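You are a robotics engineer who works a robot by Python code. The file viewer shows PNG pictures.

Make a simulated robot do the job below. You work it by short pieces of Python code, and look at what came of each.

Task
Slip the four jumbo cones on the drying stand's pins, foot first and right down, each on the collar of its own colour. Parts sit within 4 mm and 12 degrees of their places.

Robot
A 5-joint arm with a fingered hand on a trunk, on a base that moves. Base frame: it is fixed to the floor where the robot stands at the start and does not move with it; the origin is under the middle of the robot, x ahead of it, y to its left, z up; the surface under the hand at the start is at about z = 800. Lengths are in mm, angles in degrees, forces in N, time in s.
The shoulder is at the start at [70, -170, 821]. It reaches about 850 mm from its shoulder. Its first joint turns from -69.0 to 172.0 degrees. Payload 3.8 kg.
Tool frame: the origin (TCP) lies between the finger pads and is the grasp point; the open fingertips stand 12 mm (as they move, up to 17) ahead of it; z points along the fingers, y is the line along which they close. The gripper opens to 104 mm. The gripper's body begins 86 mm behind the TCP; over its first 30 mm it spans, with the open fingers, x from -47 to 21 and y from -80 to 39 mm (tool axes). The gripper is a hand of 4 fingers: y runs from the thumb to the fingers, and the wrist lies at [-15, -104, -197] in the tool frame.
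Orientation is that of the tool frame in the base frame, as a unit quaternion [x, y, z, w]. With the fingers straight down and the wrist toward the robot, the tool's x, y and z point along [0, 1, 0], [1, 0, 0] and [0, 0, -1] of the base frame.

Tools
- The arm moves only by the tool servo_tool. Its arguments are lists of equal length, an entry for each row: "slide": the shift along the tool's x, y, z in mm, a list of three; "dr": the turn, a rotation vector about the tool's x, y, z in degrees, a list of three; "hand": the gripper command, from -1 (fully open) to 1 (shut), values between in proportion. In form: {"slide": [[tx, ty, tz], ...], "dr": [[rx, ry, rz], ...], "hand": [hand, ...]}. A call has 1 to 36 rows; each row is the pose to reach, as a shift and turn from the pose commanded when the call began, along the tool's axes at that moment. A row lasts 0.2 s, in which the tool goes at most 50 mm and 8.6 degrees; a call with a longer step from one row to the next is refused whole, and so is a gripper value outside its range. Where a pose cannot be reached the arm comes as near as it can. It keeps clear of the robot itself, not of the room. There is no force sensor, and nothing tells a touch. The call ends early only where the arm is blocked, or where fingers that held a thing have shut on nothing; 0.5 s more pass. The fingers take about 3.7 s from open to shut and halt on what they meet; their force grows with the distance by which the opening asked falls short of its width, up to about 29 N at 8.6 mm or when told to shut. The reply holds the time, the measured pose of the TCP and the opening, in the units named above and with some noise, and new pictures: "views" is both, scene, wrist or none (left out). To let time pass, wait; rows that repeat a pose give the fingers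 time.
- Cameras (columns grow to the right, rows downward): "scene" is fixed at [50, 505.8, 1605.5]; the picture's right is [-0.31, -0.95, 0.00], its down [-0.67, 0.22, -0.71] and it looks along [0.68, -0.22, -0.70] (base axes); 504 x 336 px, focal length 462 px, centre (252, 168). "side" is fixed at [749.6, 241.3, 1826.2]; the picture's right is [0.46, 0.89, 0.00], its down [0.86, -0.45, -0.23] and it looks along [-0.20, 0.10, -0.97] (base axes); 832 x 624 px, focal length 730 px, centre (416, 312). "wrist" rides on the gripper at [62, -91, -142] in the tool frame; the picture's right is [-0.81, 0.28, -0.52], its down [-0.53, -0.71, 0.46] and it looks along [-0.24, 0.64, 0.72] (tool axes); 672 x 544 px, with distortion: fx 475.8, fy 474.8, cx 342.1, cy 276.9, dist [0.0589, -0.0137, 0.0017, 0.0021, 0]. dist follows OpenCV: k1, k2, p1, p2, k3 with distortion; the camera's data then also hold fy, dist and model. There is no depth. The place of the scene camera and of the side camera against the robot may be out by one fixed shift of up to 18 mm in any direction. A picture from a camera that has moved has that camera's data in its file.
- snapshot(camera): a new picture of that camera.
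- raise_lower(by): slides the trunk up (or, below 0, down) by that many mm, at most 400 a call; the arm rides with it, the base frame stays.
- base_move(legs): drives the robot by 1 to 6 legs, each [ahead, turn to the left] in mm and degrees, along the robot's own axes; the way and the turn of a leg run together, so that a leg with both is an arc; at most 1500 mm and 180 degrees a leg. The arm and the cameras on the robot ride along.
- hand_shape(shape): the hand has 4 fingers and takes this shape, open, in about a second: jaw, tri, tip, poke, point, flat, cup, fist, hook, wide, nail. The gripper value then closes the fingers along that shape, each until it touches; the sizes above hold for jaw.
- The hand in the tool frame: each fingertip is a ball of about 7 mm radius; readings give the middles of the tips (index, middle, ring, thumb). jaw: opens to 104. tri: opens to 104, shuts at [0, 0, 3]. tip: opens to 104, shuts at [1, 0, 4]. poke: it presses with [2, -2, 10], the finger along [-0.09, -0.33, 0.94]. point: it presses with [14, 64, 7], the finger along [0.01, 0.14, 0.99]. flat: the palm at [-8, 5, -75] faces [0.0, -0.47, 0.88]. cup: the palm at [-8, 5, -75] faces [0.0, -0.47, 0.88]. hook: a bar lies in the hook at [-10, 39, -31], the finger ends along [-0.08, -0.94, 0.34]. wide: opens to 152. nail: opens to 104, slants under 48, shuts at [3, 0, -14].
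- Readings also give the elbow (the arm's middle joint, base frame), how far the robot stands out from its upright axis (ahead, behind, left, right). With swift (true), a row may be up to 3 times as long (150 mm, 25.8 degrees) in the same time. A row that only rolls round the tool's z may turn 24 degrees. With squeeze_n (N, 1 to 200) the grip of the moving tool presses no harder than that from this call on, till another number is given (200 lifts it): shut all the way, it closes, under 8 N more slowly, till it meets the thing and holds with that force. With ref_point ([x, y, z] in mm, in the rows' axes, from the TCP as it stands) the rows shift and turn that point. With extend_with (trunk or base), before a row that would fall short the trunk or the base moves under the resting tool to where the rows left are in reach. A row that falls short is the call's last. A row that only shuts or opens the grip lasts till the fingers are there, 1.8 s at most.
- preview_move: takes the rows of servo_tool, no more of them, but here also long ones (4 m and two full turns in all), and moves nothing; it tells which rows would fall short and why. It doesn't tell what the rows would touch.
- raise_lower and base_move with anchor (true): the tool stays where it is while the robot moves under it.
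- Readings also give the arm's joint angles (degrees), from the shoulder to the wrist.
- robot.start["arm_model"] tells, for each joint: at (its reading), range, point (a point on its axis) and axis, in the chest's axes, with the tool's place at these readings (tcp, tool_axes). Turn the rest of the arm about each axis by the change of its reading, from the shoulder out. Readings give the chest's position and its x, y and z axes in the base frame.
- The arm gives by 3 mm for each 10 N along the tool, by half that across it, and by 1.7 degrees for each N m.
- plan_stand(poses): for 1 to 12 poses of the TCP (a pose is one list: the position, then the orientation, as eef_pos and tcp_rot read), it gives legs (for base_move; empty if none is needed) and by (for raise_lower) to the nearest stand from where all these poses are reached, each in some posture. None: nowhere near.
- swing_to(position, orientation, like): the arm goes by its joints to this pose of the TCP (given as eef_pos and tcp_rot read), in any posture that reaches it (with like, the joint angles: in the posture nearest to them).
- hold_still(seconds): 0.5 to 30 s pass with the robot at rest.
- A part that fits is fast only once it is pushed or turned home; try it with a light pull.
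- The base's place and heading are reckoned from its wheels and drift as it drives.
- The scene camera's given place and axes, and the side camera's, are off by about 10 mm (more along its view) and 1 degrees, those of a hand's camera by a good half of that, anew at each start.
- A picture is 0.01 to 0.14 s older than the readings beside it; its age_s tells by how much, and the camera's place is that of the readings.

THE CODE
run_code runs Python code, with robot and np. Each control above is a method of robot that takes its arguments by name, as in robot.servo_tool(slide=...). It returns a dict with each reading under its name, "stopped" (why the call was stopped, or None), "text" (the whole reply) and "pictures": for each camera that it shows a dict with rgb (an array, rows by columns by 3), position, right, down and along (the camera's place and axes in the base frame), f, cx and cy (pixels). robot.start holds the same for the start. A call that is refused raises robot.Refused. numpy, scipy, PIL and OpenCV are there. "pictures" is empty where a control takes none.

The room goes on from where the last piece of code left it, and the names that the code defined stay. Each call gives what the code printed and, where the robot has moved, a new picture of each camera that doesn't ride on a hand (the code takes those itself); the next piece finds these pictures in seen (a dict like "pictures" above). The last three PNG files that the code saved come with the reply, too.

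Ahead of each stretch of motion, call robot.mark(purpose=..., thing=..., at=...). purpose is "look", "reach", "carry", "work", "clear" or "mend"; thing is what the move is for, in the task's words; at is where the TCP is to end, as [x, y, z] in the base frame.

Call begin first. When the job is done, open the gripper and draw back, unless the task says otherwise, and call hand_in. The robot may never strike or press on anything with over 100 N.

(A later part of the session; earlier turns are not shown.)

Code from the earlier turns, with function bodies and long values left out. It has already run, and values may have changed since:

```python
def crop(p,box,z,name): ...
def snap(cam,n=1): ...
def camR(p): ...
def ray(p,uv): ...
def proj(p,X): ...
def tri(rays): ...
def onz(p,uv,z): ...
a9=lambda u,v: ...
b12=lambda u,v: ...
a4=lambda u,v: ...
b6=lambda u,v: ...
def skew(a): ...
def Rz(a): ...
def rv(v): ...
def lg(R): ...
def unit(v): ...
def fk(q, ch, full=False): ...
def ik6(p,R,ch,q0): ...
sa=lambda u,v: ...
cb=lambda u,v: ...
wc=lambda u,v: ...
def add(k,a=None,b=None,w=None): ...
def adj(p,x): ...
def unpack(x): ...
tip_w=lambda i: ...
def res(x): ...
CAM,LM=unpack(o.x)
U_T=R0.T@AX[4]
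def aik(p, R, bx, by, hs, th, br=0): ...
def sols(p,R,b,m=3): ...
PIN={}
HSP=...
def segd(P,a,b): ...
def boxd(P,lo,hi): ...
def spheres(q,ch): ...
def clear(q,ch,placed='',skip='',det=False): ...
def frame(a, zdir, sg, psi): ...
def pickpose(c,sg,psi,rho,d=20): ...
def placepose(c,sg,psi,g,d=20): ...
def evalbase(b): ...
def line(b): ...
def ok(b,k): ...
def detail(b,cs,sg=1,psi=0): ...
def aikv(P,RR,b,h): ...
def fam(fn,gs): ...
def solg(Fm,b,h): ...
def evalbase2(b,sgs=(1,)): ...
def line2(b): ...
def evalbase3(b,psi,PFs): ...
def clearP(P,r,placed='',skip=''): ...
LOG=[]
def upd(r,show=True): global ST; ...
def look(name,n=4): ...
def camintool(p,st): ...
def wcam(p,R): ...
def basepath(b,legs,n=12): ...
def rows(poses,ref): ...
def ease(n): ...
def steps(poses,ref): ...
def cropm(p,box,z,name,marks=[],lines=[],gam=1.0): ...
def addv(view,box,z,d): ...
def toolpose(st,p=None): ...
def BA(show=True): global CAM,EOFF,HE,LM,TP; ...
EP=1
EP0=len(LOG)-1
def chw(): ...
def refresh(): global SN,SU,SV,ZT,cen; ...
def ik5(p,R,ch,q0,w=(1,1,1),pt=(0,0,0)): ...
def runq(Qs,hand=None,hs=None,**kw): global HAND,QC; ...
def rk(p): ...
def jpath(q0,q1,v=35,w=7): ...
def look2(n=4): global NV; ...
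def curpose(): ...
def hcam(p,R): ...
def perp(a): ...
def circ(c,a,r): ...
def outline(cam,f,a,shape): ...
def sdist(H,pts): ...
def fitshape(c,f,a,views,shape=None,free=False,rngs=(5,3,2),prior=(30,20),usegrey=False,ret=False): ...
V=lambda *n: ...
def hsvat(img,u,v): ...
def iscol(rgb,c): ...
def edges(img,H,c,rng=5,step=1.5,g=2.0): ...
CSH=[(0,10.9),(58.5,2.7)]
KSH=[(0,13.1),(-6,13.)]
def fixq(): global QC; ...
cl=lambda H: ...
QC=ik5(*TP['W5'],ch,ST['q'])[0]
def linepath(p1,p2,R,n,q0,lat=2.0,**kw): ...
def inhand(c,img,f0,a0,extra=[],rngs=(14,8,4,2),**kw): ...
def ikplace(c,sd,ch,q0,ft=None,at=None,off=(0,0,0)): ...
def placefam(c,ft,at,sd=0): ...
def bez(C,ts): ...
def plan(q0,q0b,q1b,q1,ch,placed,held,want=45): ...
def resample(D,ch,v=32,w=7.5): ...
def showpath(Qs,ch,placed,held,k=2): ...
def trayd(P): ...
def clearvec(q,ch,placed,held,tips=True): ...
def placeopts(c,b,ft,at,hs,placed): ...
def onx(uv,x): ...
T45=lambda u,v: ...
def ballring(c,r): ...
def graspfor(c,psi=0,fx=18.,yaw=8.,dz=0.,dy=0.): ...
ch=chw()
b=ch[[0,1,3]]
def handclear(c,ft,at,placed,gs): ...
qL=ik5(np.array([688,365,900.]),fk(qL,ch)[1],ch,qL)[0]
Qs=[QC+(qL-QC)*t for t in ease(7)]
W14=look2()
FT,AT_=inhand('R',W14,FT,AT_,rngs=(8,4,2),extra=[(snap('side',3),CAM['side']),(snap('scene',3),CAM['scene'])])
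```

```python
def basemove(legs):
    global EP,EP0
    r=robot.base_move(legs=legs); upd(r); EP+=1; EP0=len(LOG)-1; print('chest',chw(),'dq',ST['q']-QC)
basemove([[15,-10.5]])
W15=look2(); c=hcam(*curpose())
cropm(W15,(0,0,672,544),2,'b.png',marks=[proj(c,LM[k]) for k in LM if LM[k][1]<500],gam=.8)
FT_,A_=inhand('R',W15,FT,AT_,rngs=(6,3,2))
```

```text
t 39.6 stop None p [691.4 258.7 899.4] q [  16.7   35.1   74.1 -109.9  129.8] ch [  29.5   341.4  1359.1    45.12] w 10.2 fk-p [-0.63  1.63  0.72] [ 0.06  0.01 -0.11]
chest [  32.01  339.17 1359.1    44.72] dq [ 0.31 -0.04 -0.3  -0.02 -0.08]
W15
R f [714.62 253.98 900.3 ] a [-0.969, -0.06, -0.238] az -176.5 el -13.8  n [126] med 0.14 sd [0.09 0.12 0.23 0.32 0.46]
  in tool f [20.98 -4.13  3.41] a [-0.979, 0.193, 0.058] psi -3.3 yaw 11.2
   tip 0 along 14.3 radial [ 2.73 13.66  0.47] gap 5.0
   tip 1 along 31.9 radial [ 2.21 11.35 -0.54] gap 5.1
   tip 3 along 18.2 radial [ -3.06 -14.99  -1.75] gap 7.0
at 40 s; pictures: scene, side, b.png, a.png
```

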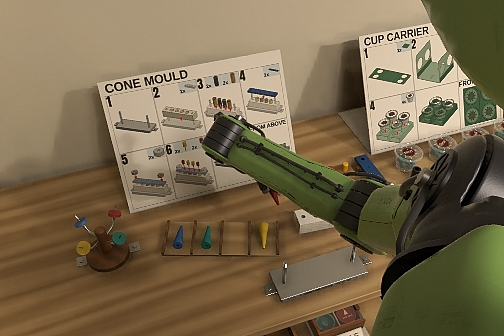

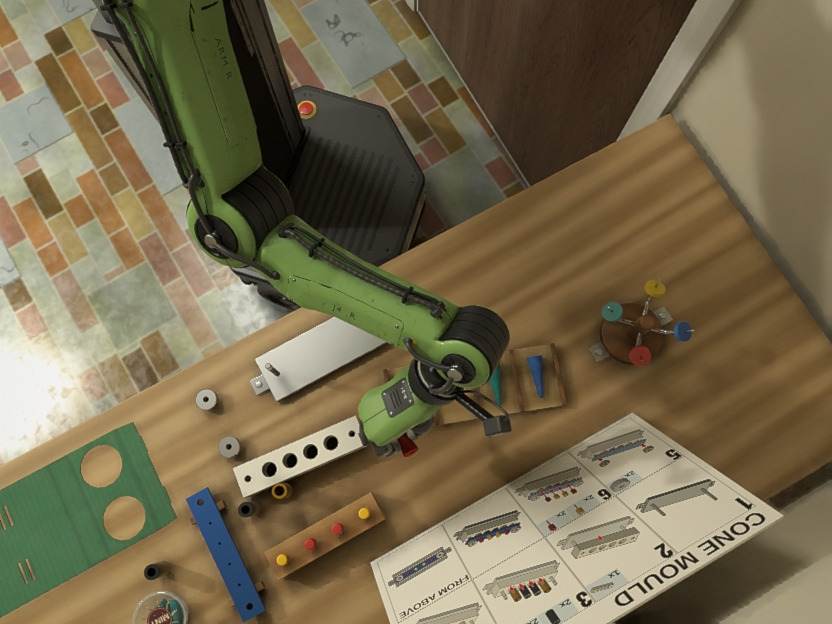

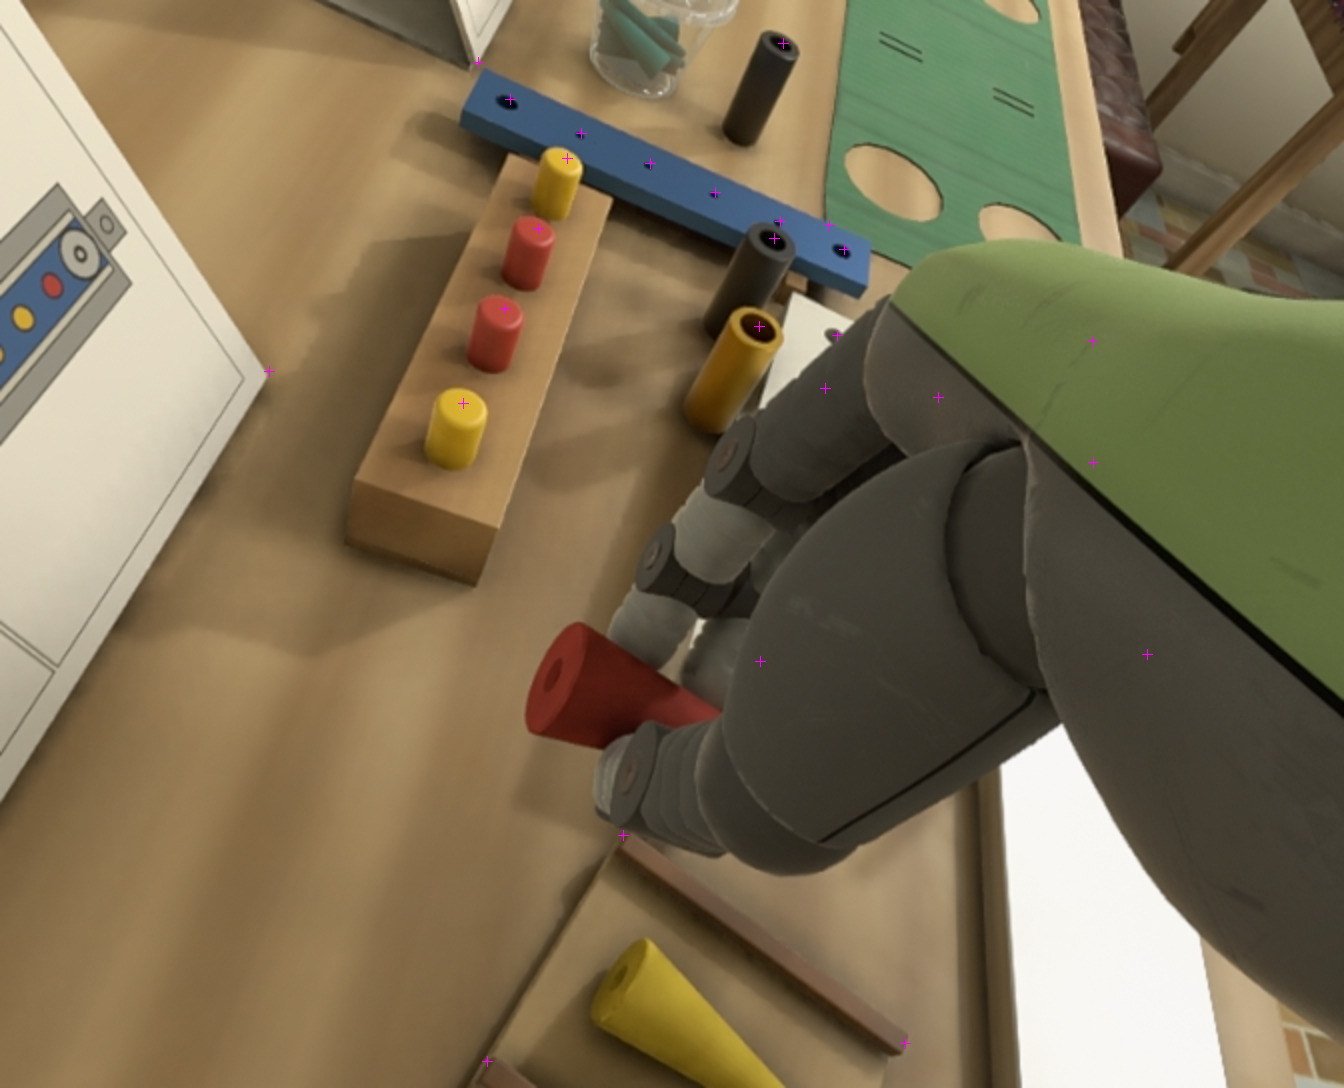

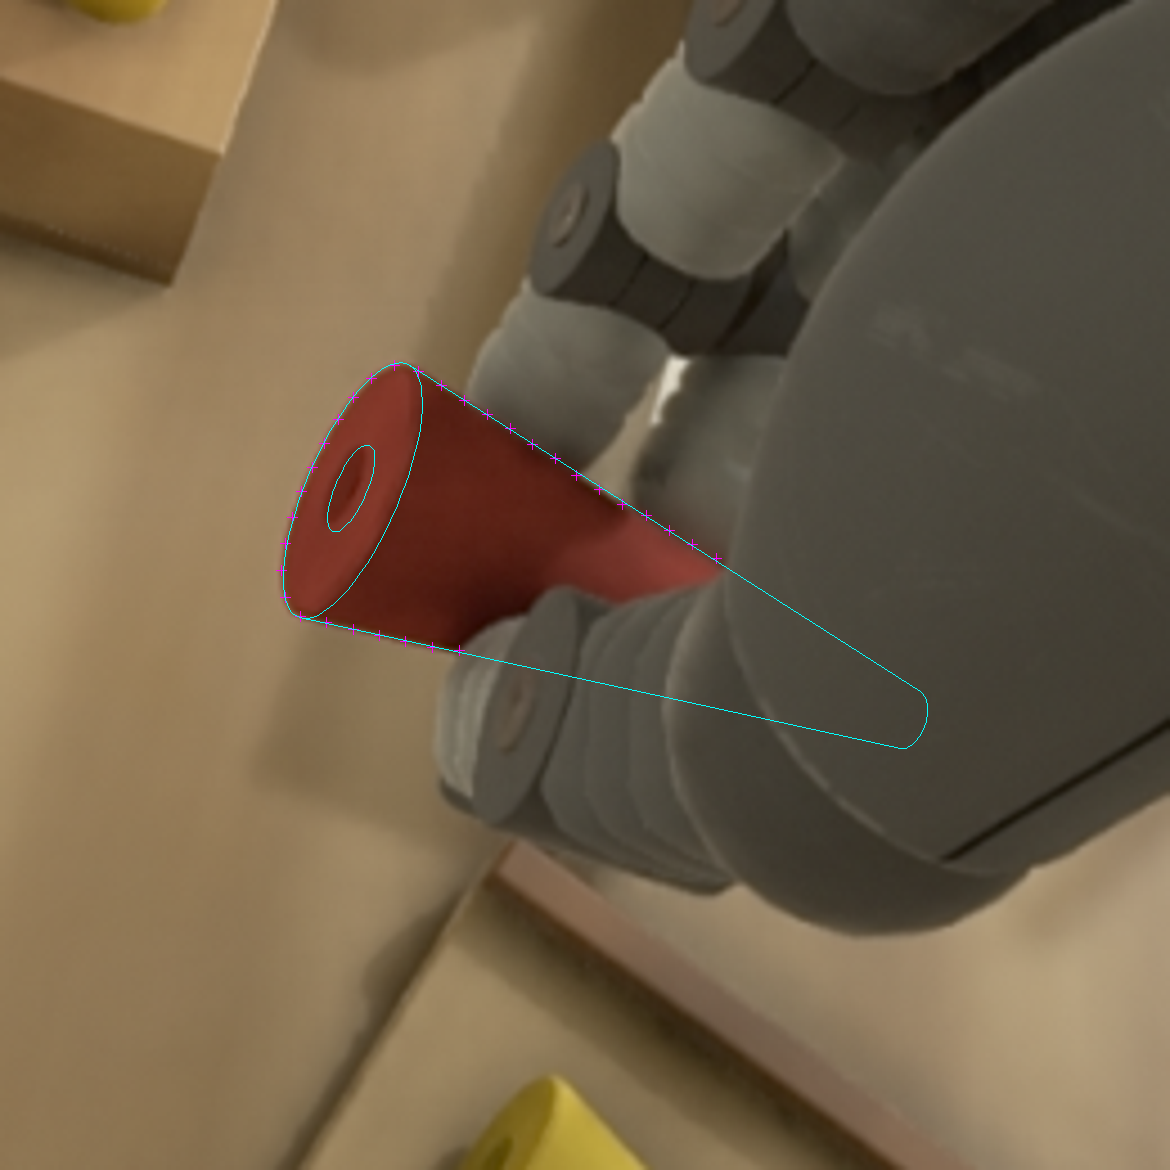

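```python
FT=np.array([21.05,-4.1,3.45]); AT_=unit([-.981,.185,.048])
ch=chw(); placeopts('R',ch[[0,1,3]],FT,AT_,(1359,),'')
pc,Rc=fk(QC,ch)
qP,e=ikplace('R',36,ch,[22,17,45,33,-38]); qPb=qP+(ikplace('R',36,ch,qP,off=(0,0,20))[0]-qP)*2
q0b=QC+(qP-QC)*.15+np.array([2,0,6,0,0])
D=plan(QC,q0b,qPb,qP,ch,'',True); Qs=resample(D,ch); showpath(Qs,ch,'',True)
sl,dr=rows([fk(q,ch) for q in Qs],fk(QC,ch)); pv=robot.preview_move(slide=sl,dr=dr,hand=[1]*len(sl))['text'].split('\n')[0]; print(pv,e)
mc=min(min(clearvec(q,ch,'',True).values()) for q in Qs[:-2]); print(mc)
if pv.startswith('every') and mc>15 and e<.5:
    robot.mark(purpose='carry',thing='red cone',at=rk(fk(ikplace('R',0,ch,qP)[0],ch)[0]))
    runq(Qs)
    W16=look2(); c=hcam(*curpose())
    cropm(W16,(0,0,672,544),2,'b.png',marks=[proj(c,LM[k]) for k in LM if LM[k][1]>500],lines=[cl(outline(c,*PIN[k],KSH)) for k in 'YRGB'],gam=.8)
    FT_,A_=inhand('R',W16,FT,AT_,rngs=(6,3,2))
```

```text
R [ 32. 339.  45.] 1359 g 53 [ 21.  14.  42.  34. -40.] cam [596. 497. 850.] {'table': 22, 'post': 33, 'G': 19, 'B': 45}
29 rows
0 [  17.   35.   75. -108.  128.] [696. 259. 899.] {'stuff': 35}
2 [  17.   34.   75. -102.  119.] [711. 287. 895.] {'tray': 50, 'stuff': 54}
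4 [ 17.  33.  76. -93. 108.] [725. 316. 891.] {}
6 [ 16.  33.  76. -85.  96.] [736. 341. 889.] {}
8 [ 16.  32.  76. -76.  85.] [747. 362. 889.] {}
10 [ 15.  32.  76. -67.  73.] [758. 381. 892.] {}
12 [ 15.  32.  76. -58.  61.] [769. 398. 896.] {'sign': 53}
14 [ 14.  31.  75. -48.  49.] [779. 416. 903.] {'sign': 47}
16 [ 14.  30.  73. -38.  37.] [788. 434. 910.] {'sign': 45}
18 [ 15.  29.  72. -27.  25.] [794. 455. 917.] {'sign': 46}
20 [ 15.  27.  69. -16.  12.] [796. 478. 925.] {'sign': 49}
22 [15. 25. 66. -5. -2.] [794. 502. 934.] {}
24 [ 16.  22.  63.   7. -16.] [785. 528. 942.] {'R': 38}
26 [ 17.  19.  58.  20. -30.] [770. 551. 947.] {'R': 22}
28 [ 18.  17.  52.  27. -37.] [762. 560. 940.] {'table': 53, 'G': 51, 'R': 9}
every row is in reach 0.0012606138668952772
21.570431685614423
t 46.3 stop None p [759.3 566.7 939.7] q [ 18.1  17.   52.4  26.4 -36.2] ch [  29.6   341.1  1359.1    45.17] w 10.2 fk-p [-0.03  0.79  0.85] [0.01 0.12 0.14]
  dq [ 0.15  0.12 -0.02 -0.18  0.42] dp [ 1.48 -0.04  1.01] ['fingertips: [[9.7, 12.3, 4.7], [-8.1, 13.4, 4.7], [-24.9, -6.7, -58.4], [0.1, -15.6, 2.7]]']
W16
R f [760.88 568.68 920.88] a [0.383, -0.343, 0.858] az -41.8 el 59.0  n [109] med 0.13 sd [0.26 0.13 0.1  0.53 0.15]
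  in tool f [20.6  -3.35  4.43] a [-0.98, 0.188, 0.072] psi -4.1 yaw 10.8
   tip 0 along 13.6 radial [ 2.46 13.08 -0.7 ] gap 4.3
   tip 1 along 31.3 radial [ 1.94 10.86 -1.96] gap 4.7
   tip 3 along 17.7 radial [ -3.21 -15.57  -2.99] gap 7.8
at 46 s; pictures: scene, side, b.png, a.png
```

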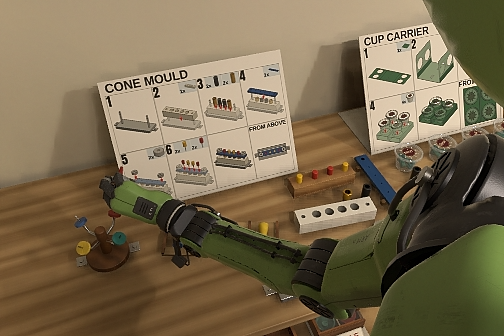

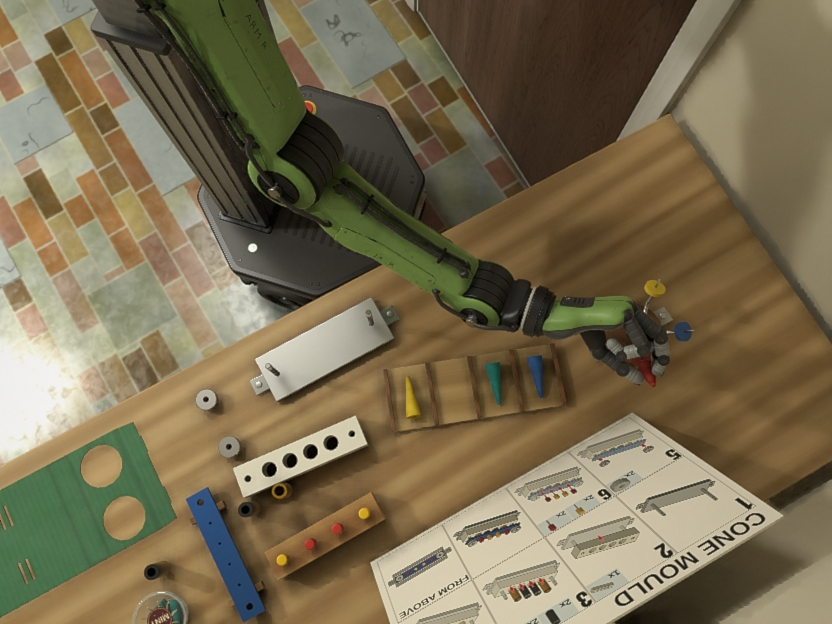

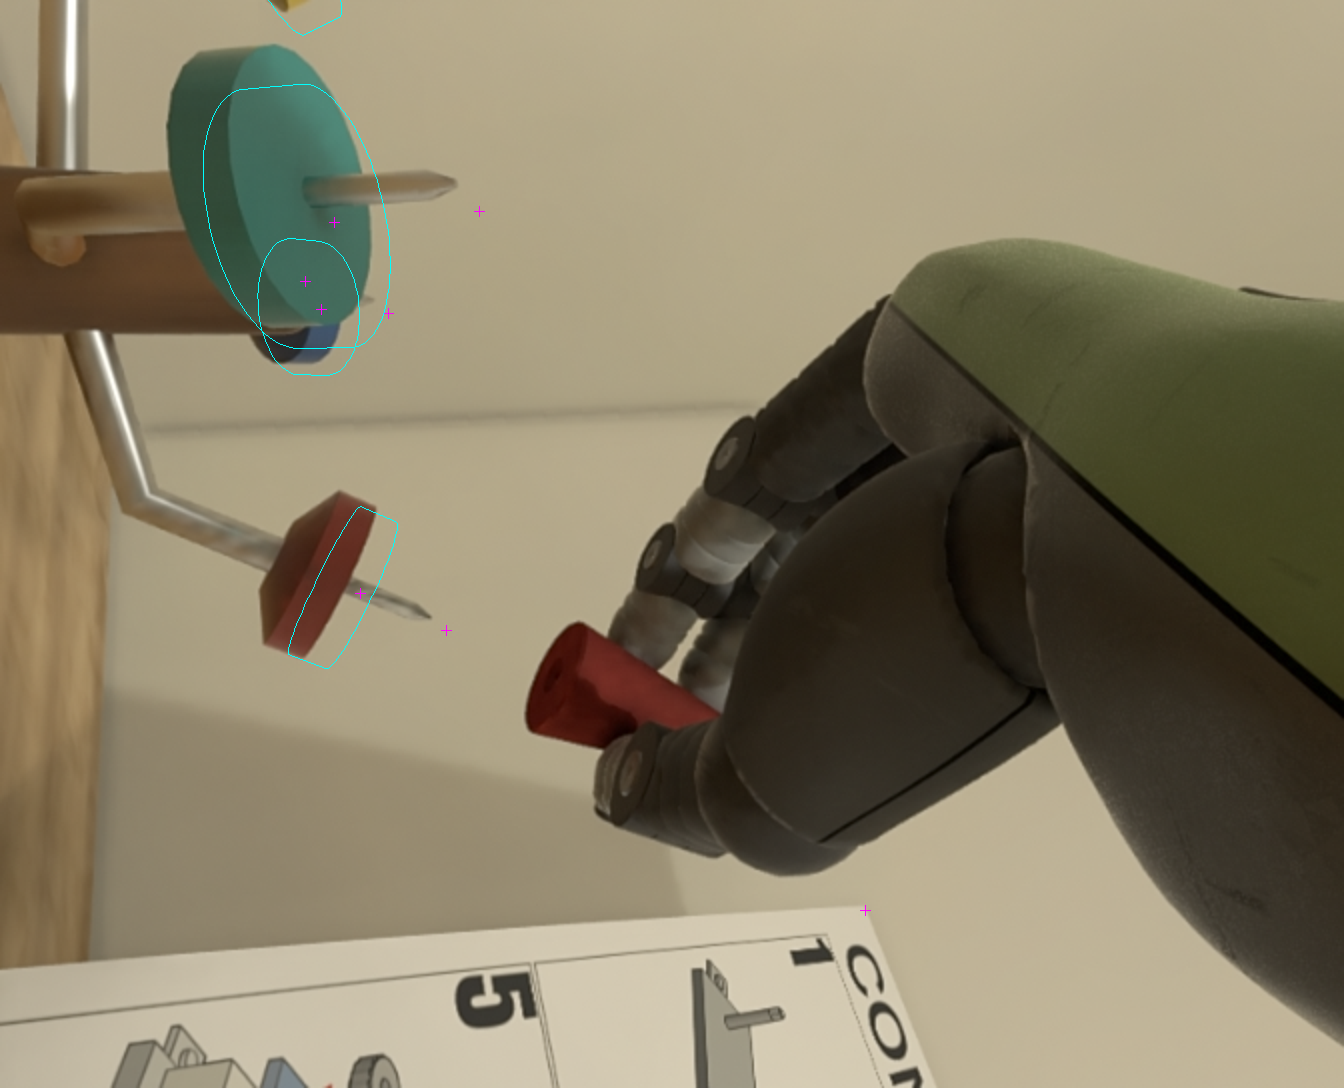

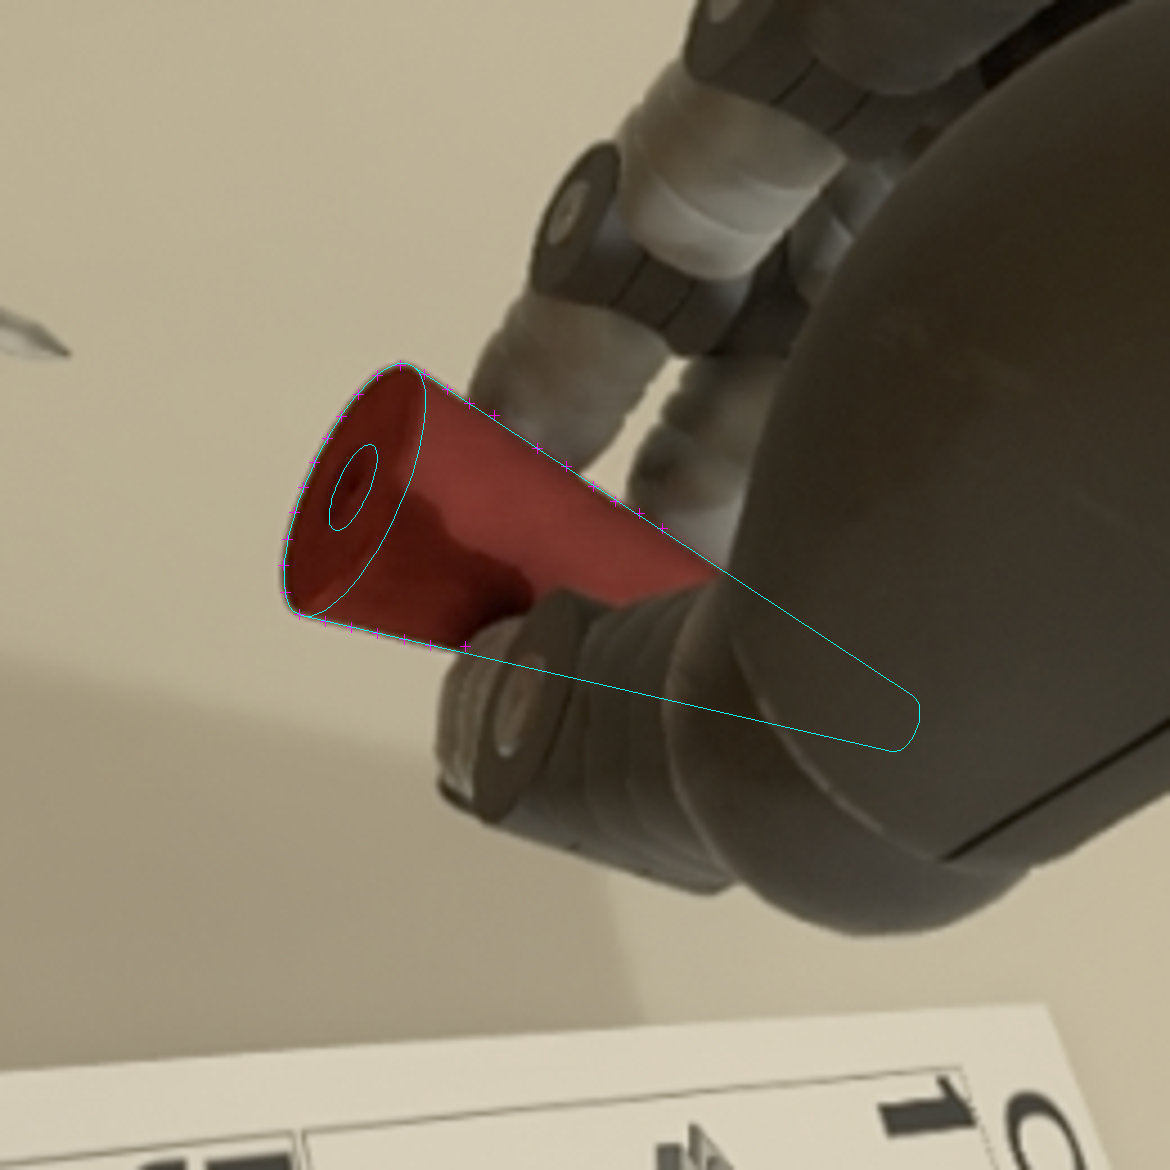

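```python
S16=snap('side',6); C16=snap('scene',6)
cropm(W16,(70,10,250,190),6,'a.png',gam=.8)
cropm(W16,(120,230,320,390),6,'b.png',gam=.6)
cropm(S16,(600,320,690,400),12,'c.png',gam=.7)
```

```text
at 46 s; pictures: a.png, b.png, c.png
```

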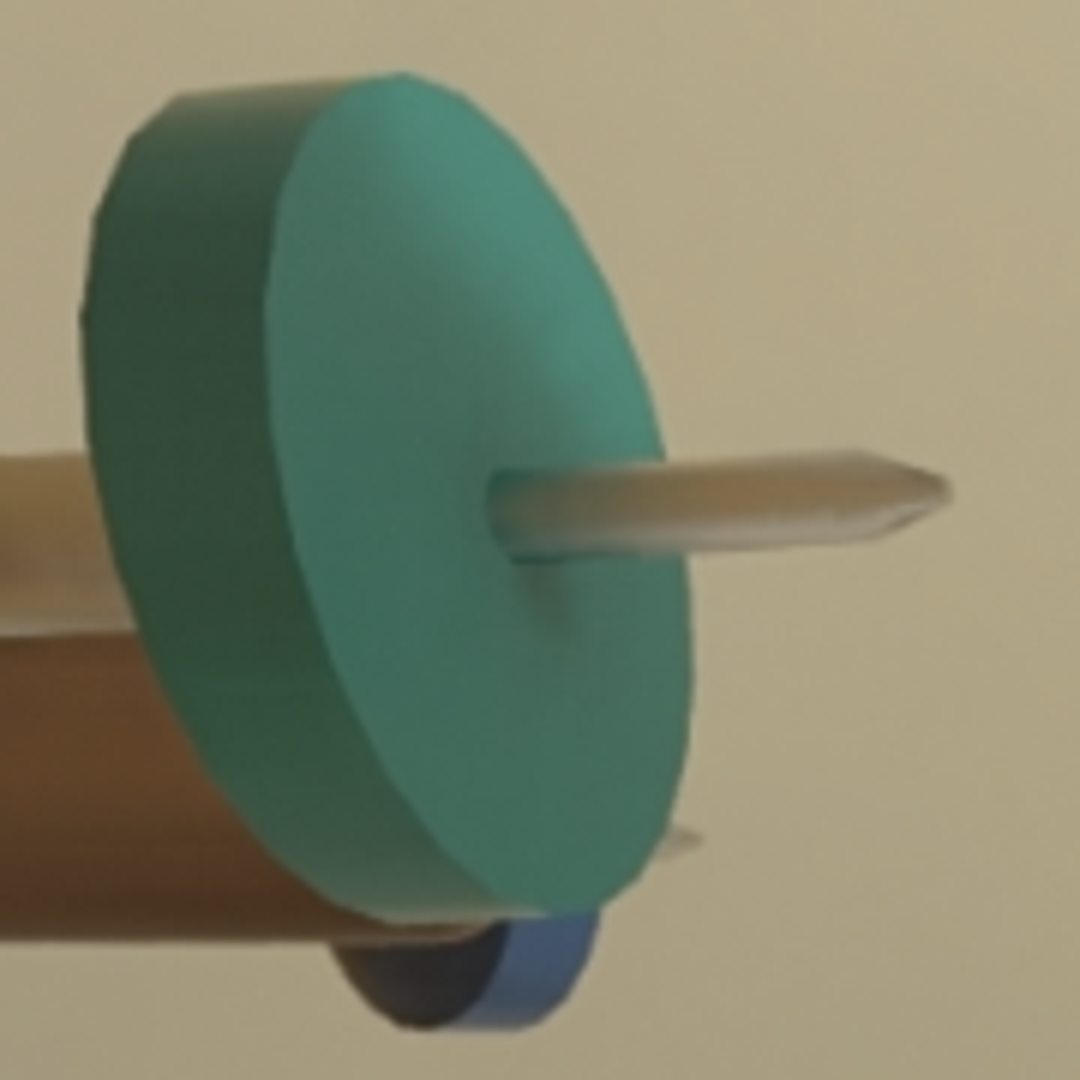

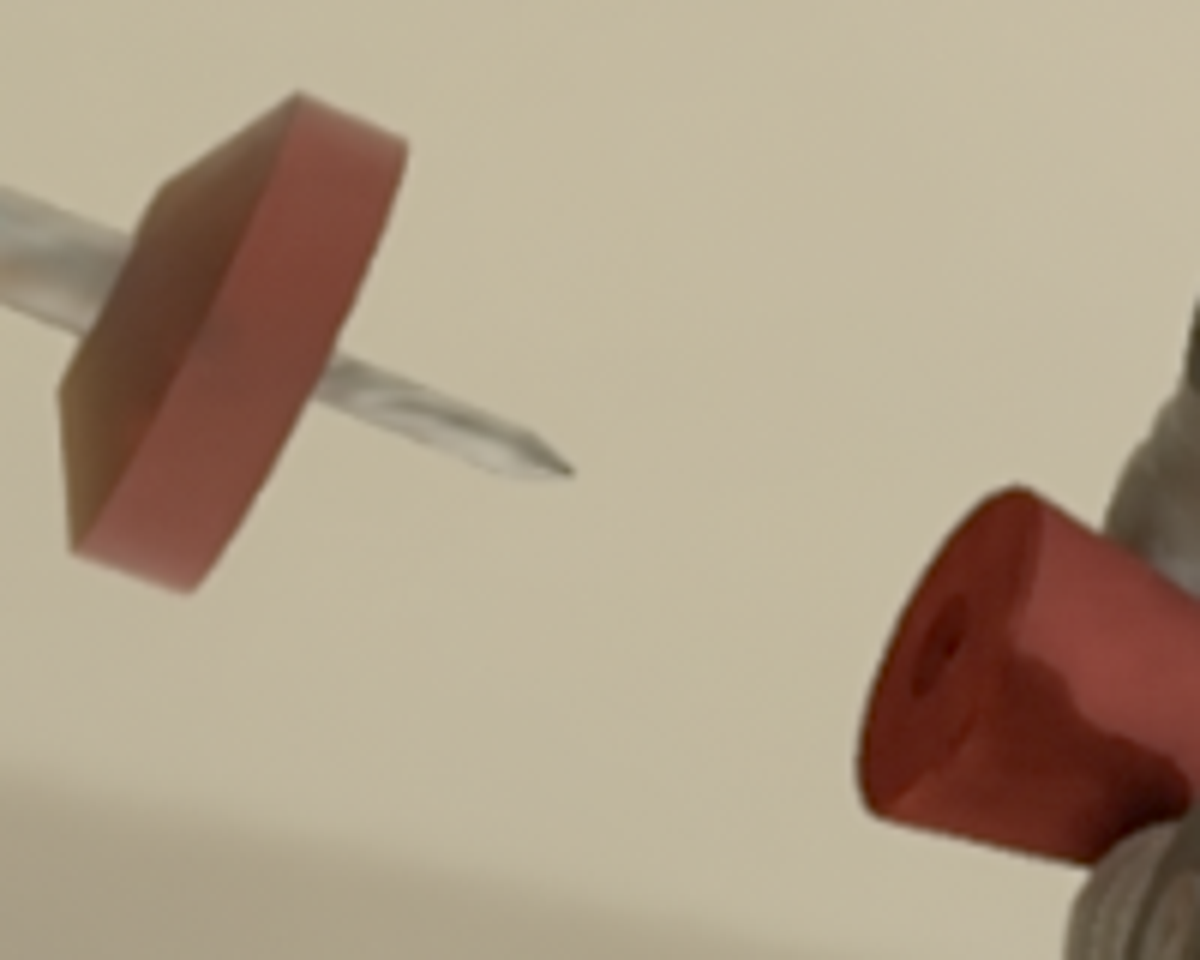

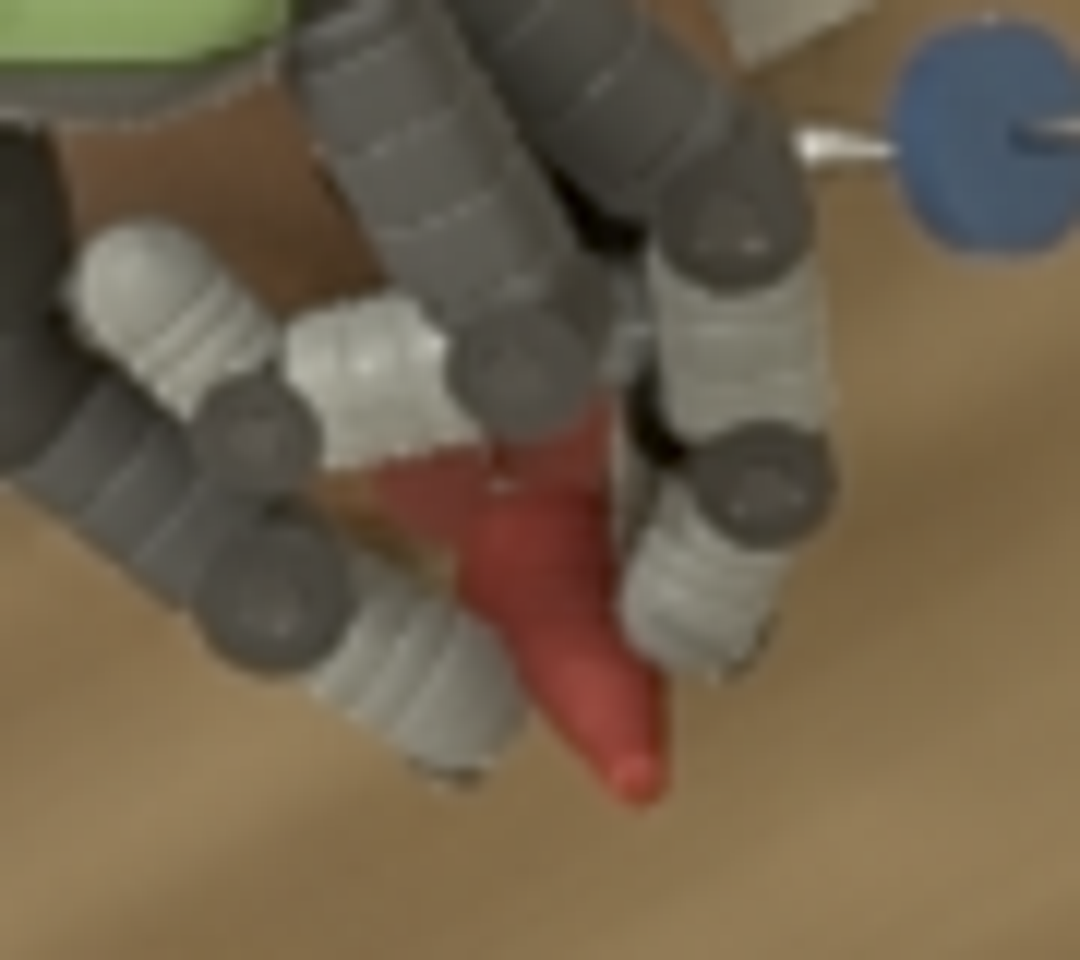

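```python
addv('W16',(70,10),6,{'Gb':(512,517),'Gt':(953,491),'Bt':(703,838)})
addv('W16',(120,230),6,{'Rt':(577,473),'Rb':(299,367)})
addv('W16',(0,0),2,{'st':(865,906)})
addv('W15',(0,0),2,{'sc':(267,373),'sc2':(475,63),'h1':(507,101),'h2':(578,134),'h3':(647,164),'h4':(712,193),'h6':(841,250),'t1':(779,45),'t2':(770,239),'t3':(755,327),'p1':(460,407),'p2':(500,311),'p3':(534,231),'p4':(563,161),'tr2':(620,836)})
BA(False); refresh()
for c in 'YGRB': print(c,LM[c+'b'],LM[c+'t'],np.linalg.norm(LM[c+'t']-LM[c+'b']),unit(LM[c+'t']-LM[c+'b']))
KSH=[(0,13.1),(-6,13.1),(-10.5,6)]
def rel(c,f,a):
    b,ax=PIN[c]; v=f-b; p,R=curpose(); vd=unit(b-(p+R@HE[0])); e1=unit(vd-ax*(vd@ax)); e2=np.cross(ax,e1)
    print('   rel: up %.2f depth %.2f side %.2f | tilt depth %.1f side %.1f'%(v@ax,v@e1,v@e2,57.3*a@e1,57.3*a@e2))
p,R=TP['W16']; rel('R',p+R@FT,R@AT_)
f,a=fitshape('R',p+R@FT,R@AT_,[(W16,CAM['W16']),(S16,CAM['side'])],rngs=(2,1.5)); rel('R',f,a)
f2,a2=fitshape('R',*PIN['R'],[(W16,CAM['W16'])],shape=KSH); rel('R',f2,a2)
cropm(S16,(600,320,690,400),12,'c.png',gam=.7,lines=[cl(outline(CAM['side'],p+R@FT,R@AT_,CSH)),cl(outline(CAM['side'],*PIN['R'],KSH))])
cropm(W16,(70,10,330,400),3,'a.png',gam=.7,lines=[cl(outline(CAM['W16'],p+R@FT,R@AT_,CSH))]+[cl(outline(CAM['W16'],*PIN[k],KSH)) for k in 'RGB'],marks=[proj(CAM['W16'],PIN['R'][0]+s_*PIN['R'][1]) for s_ in (0,16,26,36,40)])
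```

```text
cost 55.9 cams [ 3.94  0.86 20.66 -0.07  0.19 -0.41  5.32 -4.97 10.17  0.18 -0.86 -0.15]
HE [-6.1  -0.66 -1.07  0.22 -0.19 -0.08] sd [0.48 0.46 0.59 0.07 0.07 0.13] base [ 3.77 -5.84 -0.38  4.6  -6.66 -0.58] sd [1.71 1.44 0.11 1.73 1.32 0.13]
W0 [-0.08 -0.06  0.02  0.01  0.01 -0.  ]; W1 [ 0.08 -0.11  0.07 -0.01 -0.03  0.01]; W3 [-0.39  0.04 -0.2   0.    0.02 -0.03]; W4 [ 0.09  0.03 -0.33  0.02  0.01  0.03]; W5 [ 0.29 -0.07 -0.11 -0.   -0.   -0.03]; W15 [-0.22  0.2   0.47 -0.   -0.    0.01]; W16 [ 0.23 -0.2   0.19 -0.    0.01  0.01]; 
big []
Y [673.76 651.08 885.85] [668.07 656.65 898.8 ] 15.201537914700403 [-0.37  0.37  0.85]
G [674.93 580.31 885.87] [669.18 574.2  899.6 ] 16.097294549501992 [-0.36 -0.38  0.85]
R [745.88 581.66 886.01] [751.29 576.2  899.94] 15.899298244769358 [ 0.34 -0.34  0.88]
B [744.18 652.47 886.7 ] [749.54 657.92 899.97] 15.313147286899191 [0.35 0.36 0.87]
   rel: up 40.36 depth 0.87 side -0.72 | tilt depth -0.2 side -0.3
R f [763.07 568.39 920.9 ] a [0.349, -0.371, 0.861] az -46.8 el 59.4  n [105, 33] med 0.12 sd [0.13 0.09 0.03 0.24 0.13]
   rel: up 41.01 depth 2.48 side -0.91 | tilt depth -1.4 side -0.8
R f [748.7  583.77 885.82] a [0.358, -0.353, 0.865] az -44.6 el 59.8  n [77] med 0.05 sd [0.24 0.17 0.06 0.32 0.12]
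   rel: up 0.12 depth 3.52 side -0.09 | tilt depth -0.4 side -0.2
at 46 s; pictures: c.png, a.png
```

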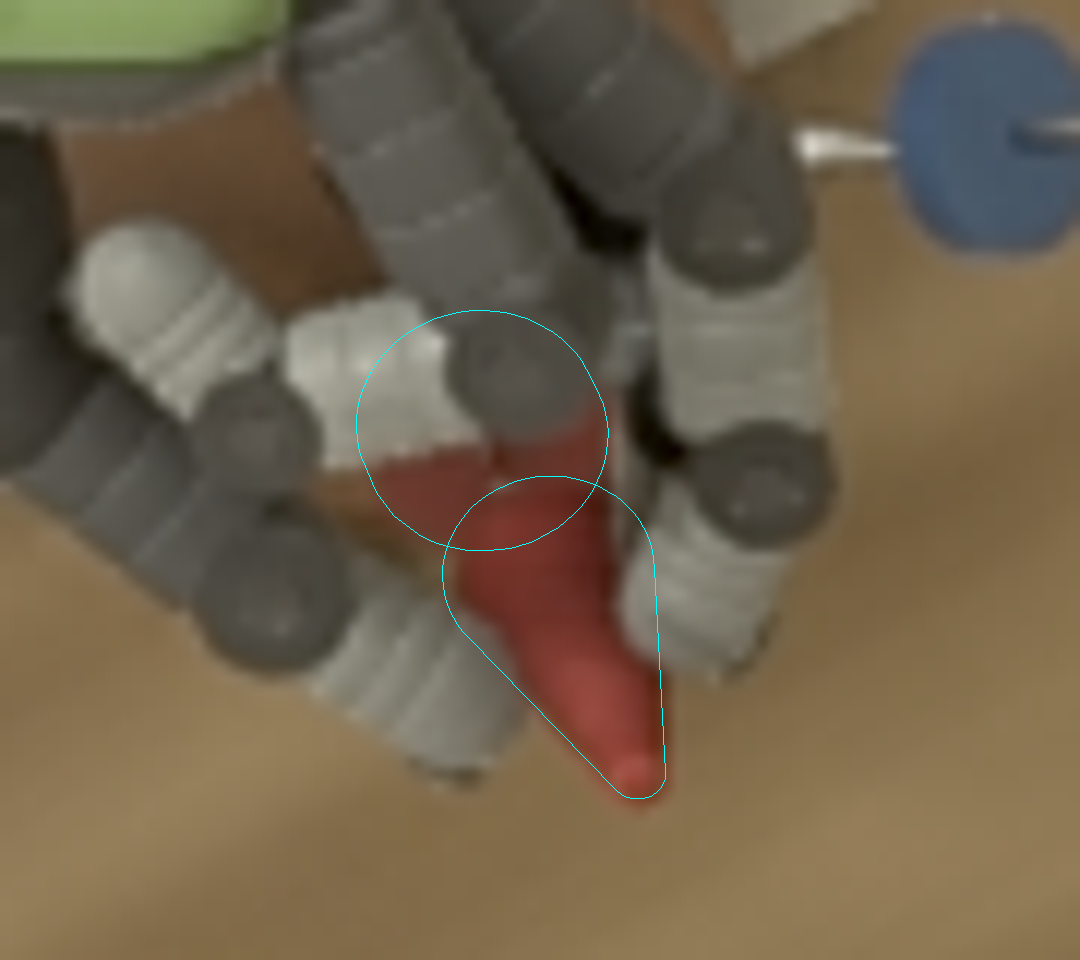

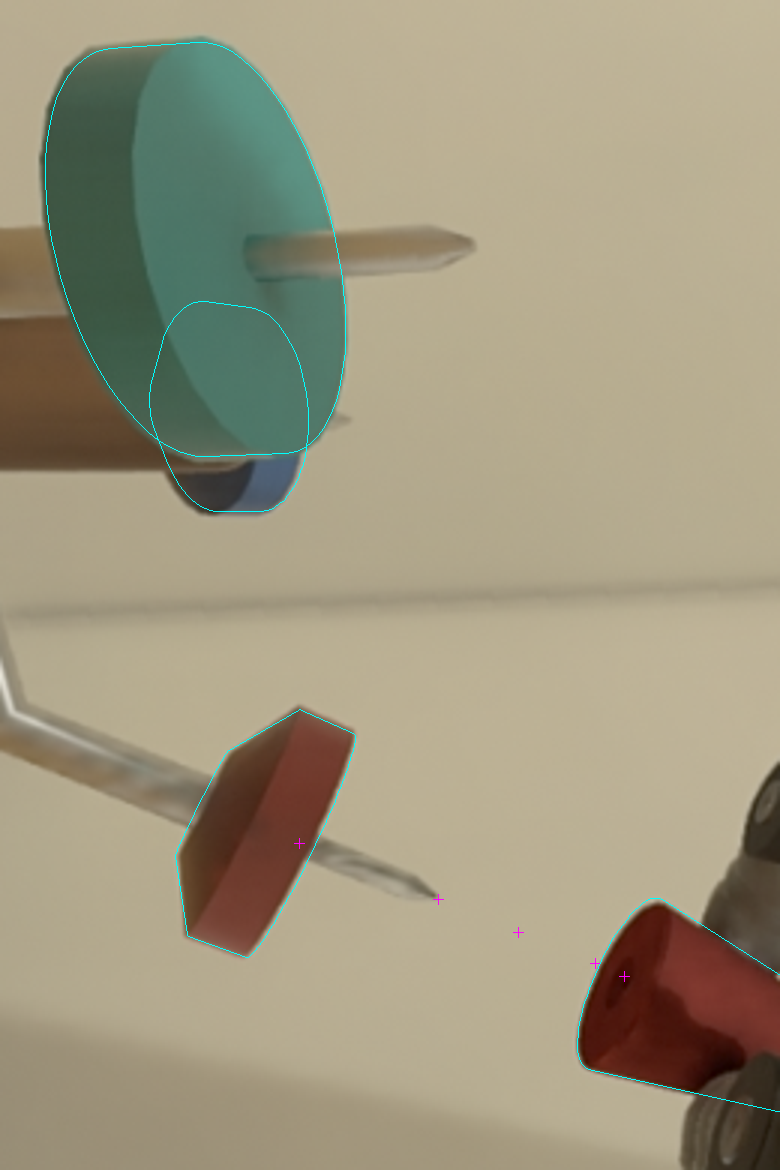

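```python
def eff(f,a):
    global FE,AE
    p,R=fk(QC,chw()); FE,AE=R.T@(f-p),R.T@a
def axes(c):
    b,ax=PIN[c]; p,R=curpose(); vd=unit(b-(p+R@HE[0])); e1=unit(vd-ax*(vd@ax)); return b,ax,e1,np.cross(ax,e1)
def fromrel(c,up,dep,side,td=0,ts=0):
    b,ax,e1,e2=axes(c); return b+up*ax+dep*e1+side*e2,unit(ax+np.radians(td)*e1+np.radians(ts)*e2)
f,a=fromrel('R',40.9,1.7,-.85,-.6,-.5); p,R=TP['W16']; FT,AT_=R.T@(f-p),R.T@a; print(FT,AT_); eff(f,a); ch=chw()
Qs=[ikplace('R',s_,ch,QC,FE,AE)[0] for s_ in (37,31,25,21,19.5)]
runq(Qs)
W17=look2(); S17=snap('side',6); p,R=curpose(); rel('R',p+R@FT,R@AT_)
def showins(c,Wi,Si,p,R):
    cam=hcam(p,R); uv=proj(CAM['side'],PIN[c][0]+20*PIN[c][1]).astype(int)
    cropm(Si,(uv[0]-35,uv[1]-35,uv[0]+35,uv[1]+35),12,'c.png',gam=.7,lines=[cl(outline(CAM['side'],p+R@FT,R@AT_,CSH)),cl(outline(CAM['side'],*PIN[c],KSH))])
    cropm(Wi,(0,0,400,440),2.5,'a.png',gam=.7,lines=[cl(outline(cam,p+R@FT,R@AT_,CSH))]+[cl(outline(cam,*PIN[k],KSH)) for k in 'RGBY'],marks=[proj(cam,LM[k+'t']) for k in 'RGBY'])
    cropm(Wi,(190,270,330,400),7,'b.png',gam=.55)
showins('R',W17,S17,p,R)
```

```text
[20.62 -3.72  4.27] [-0.98  0.18  0.04]
t 47.7 stop None p [751.4 574.2 922.4] q [ 18.9  15.3  48.7  28.4 -38.5] ch [  29.6   341.   1359.1    45.17] w 10.2 fk-p [-0.99  0.01 -0.11] [-0.07  0.08 -0.06]
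  dq [ 0.22  0.15 -0.1  -0.3   0.34] dp [ 2.12 -0.49  0.62] ['fingertips: [[9.7, 12.3, 4.7], [-8.1, 13.4, 4.7], [-24.9, -6.7, -58.4], [0.1, -15.6, 2.7]]']
W17
   rel: up 19.67 depth 0.75 side -0.40 | tilt depth 0.1 side 0.1
at 48 s; pictures: scene, side, c.png, a.png, b.png
```

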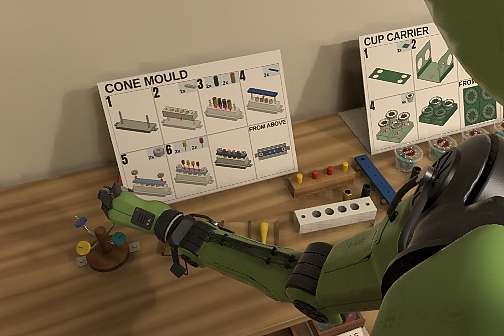

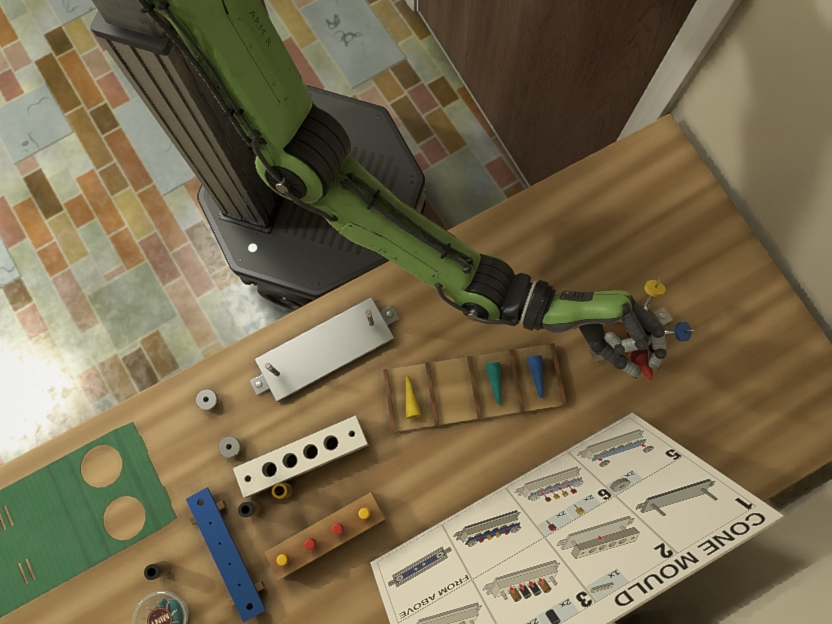

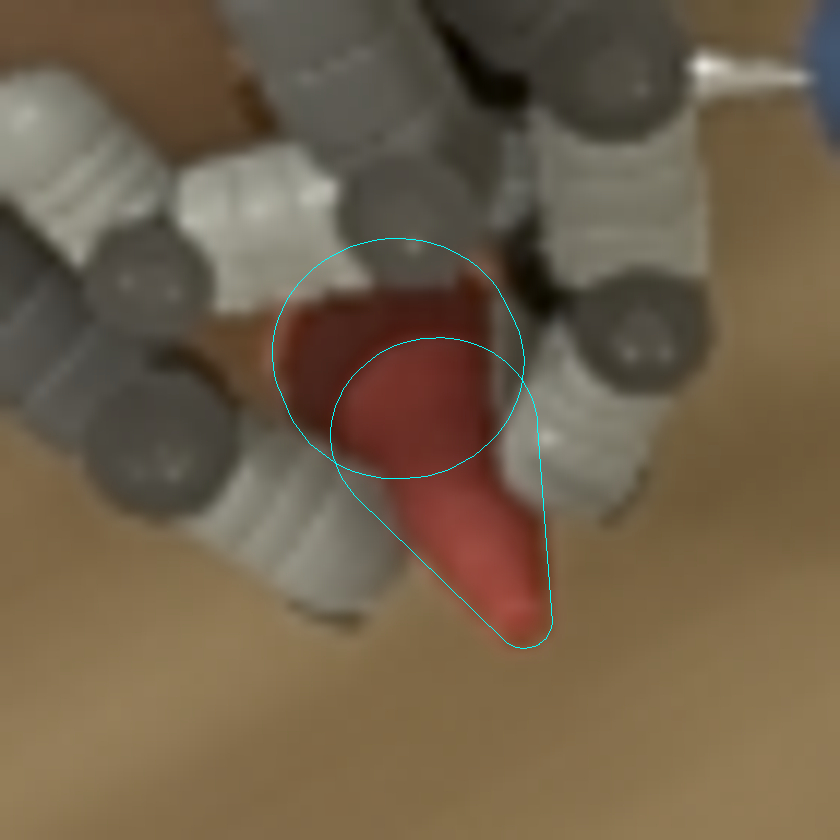

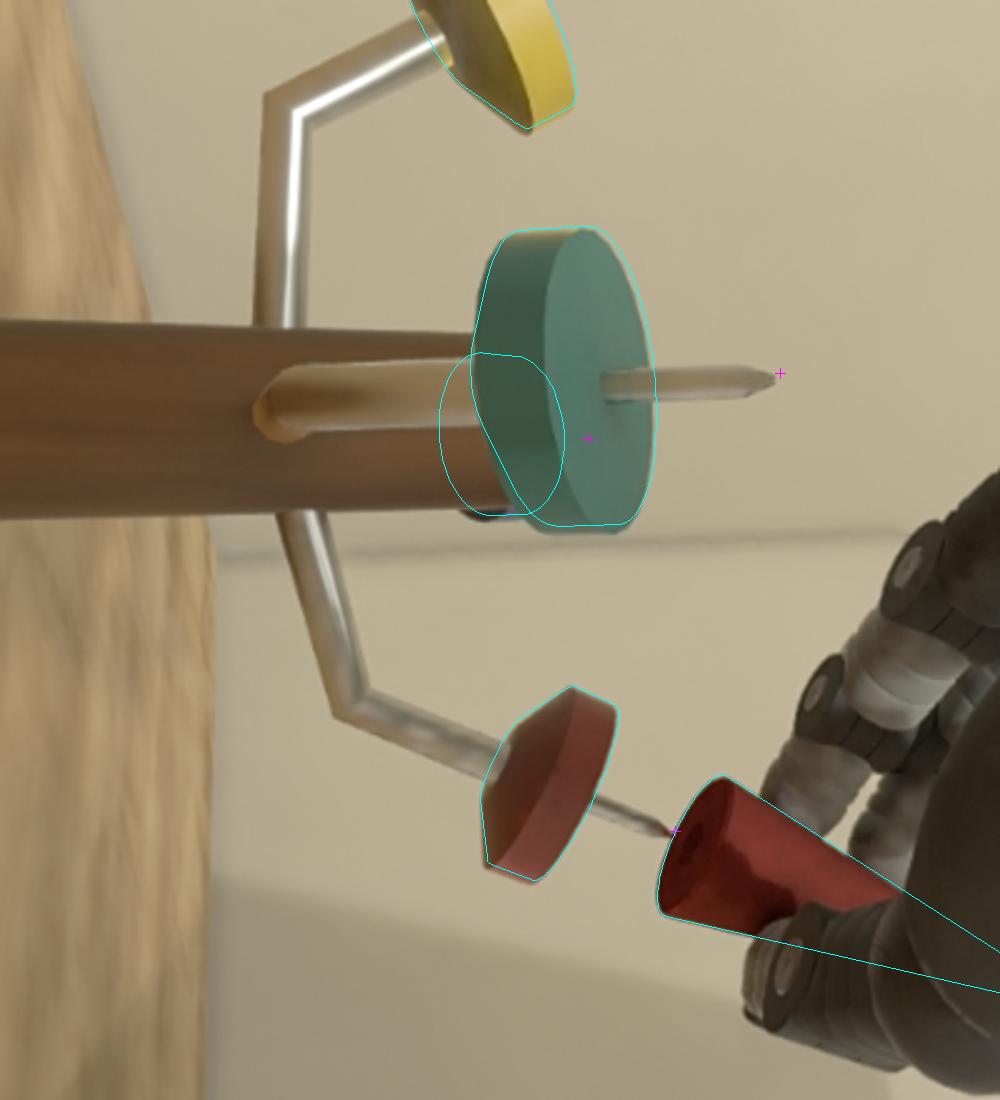

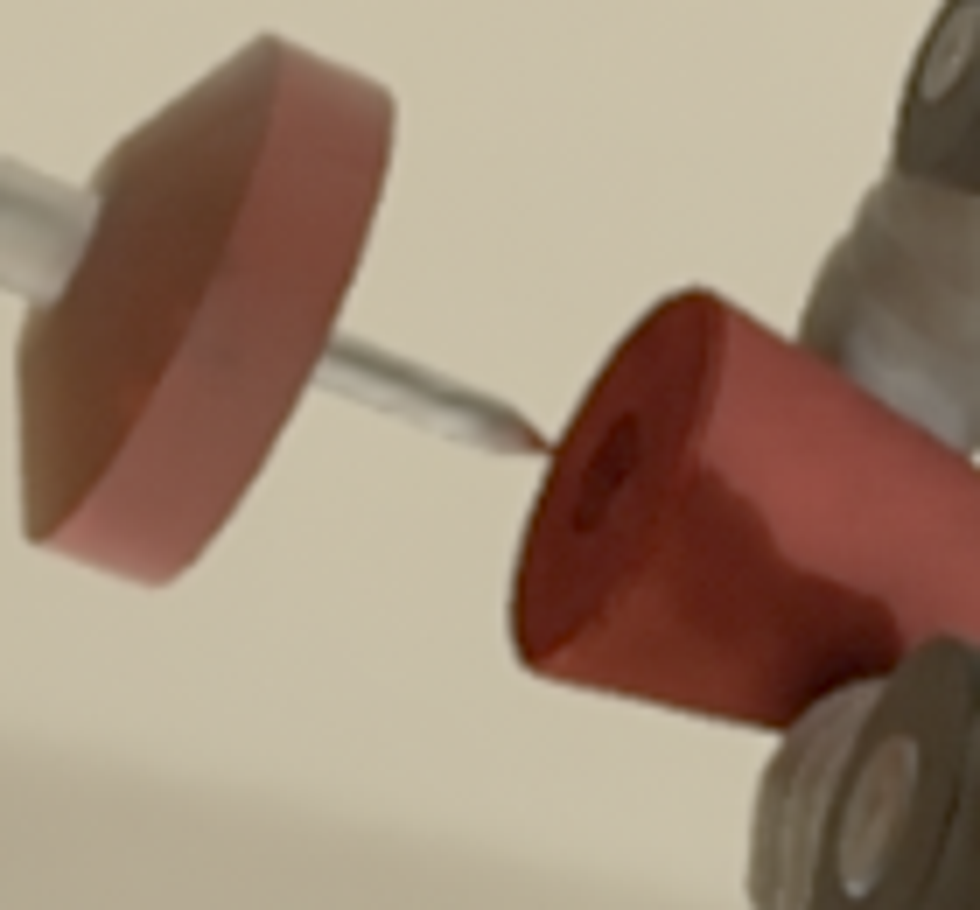

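```python
f,a=fromrel('R',19.8,.3,-.1); eff(f,a); ch=chw()
Qs=[ikplace('R',s_,ch,QC,FE,AE)[0] for s_ in (17.5,15,12.5,10,7,4,1.5,0)]
print(Qs[-1],{k:round(v) for k,v in clearvec(Qs[-1],ch,'',False,False).items() if v<40})
robot.mark(purpose='carry',thing='red cone',at=rk(fk(Qs[-1],ch)[0]))
runq(Qs)
W18=look2(); S18=snap('side',6); p,R=curpose(); rel('R',p+R@FT,R@AT_); showins('R',W18,S18,p,R)
```

```text
[ 20.46  13.56  42.81  32.92 -40.51] {'table': 23, 'post': 28, 'G': 18, 'R': 18}
t 49.5 stop None p [743.3 581.8 905.7] q [ 20.5  13.7  42.9  32.8 -40.1] ch [  29.6   341.1  1359.1    45.17] w 10.2 fk-p [-1.28 -0.93 -0.16] [0.08 0.1  0.17]
  dq [ 0.04  0.14  0.09 -0.12  0.41] dp [ 1.24 -0.58  0.95] ['fingertips: [[9.7, 12.3, 4.7], [-8.3, 14.3, 5.0], [-24.9, -6.7, -58.4], [0.1, -15.6, 2.7]]']
W18
   rel: up -0.25 depth 0.19 side 0.59 | tilt depth -0.0 side 0.1
at 50 s; pictures: scene, side, c.png, a.png, b.png
```

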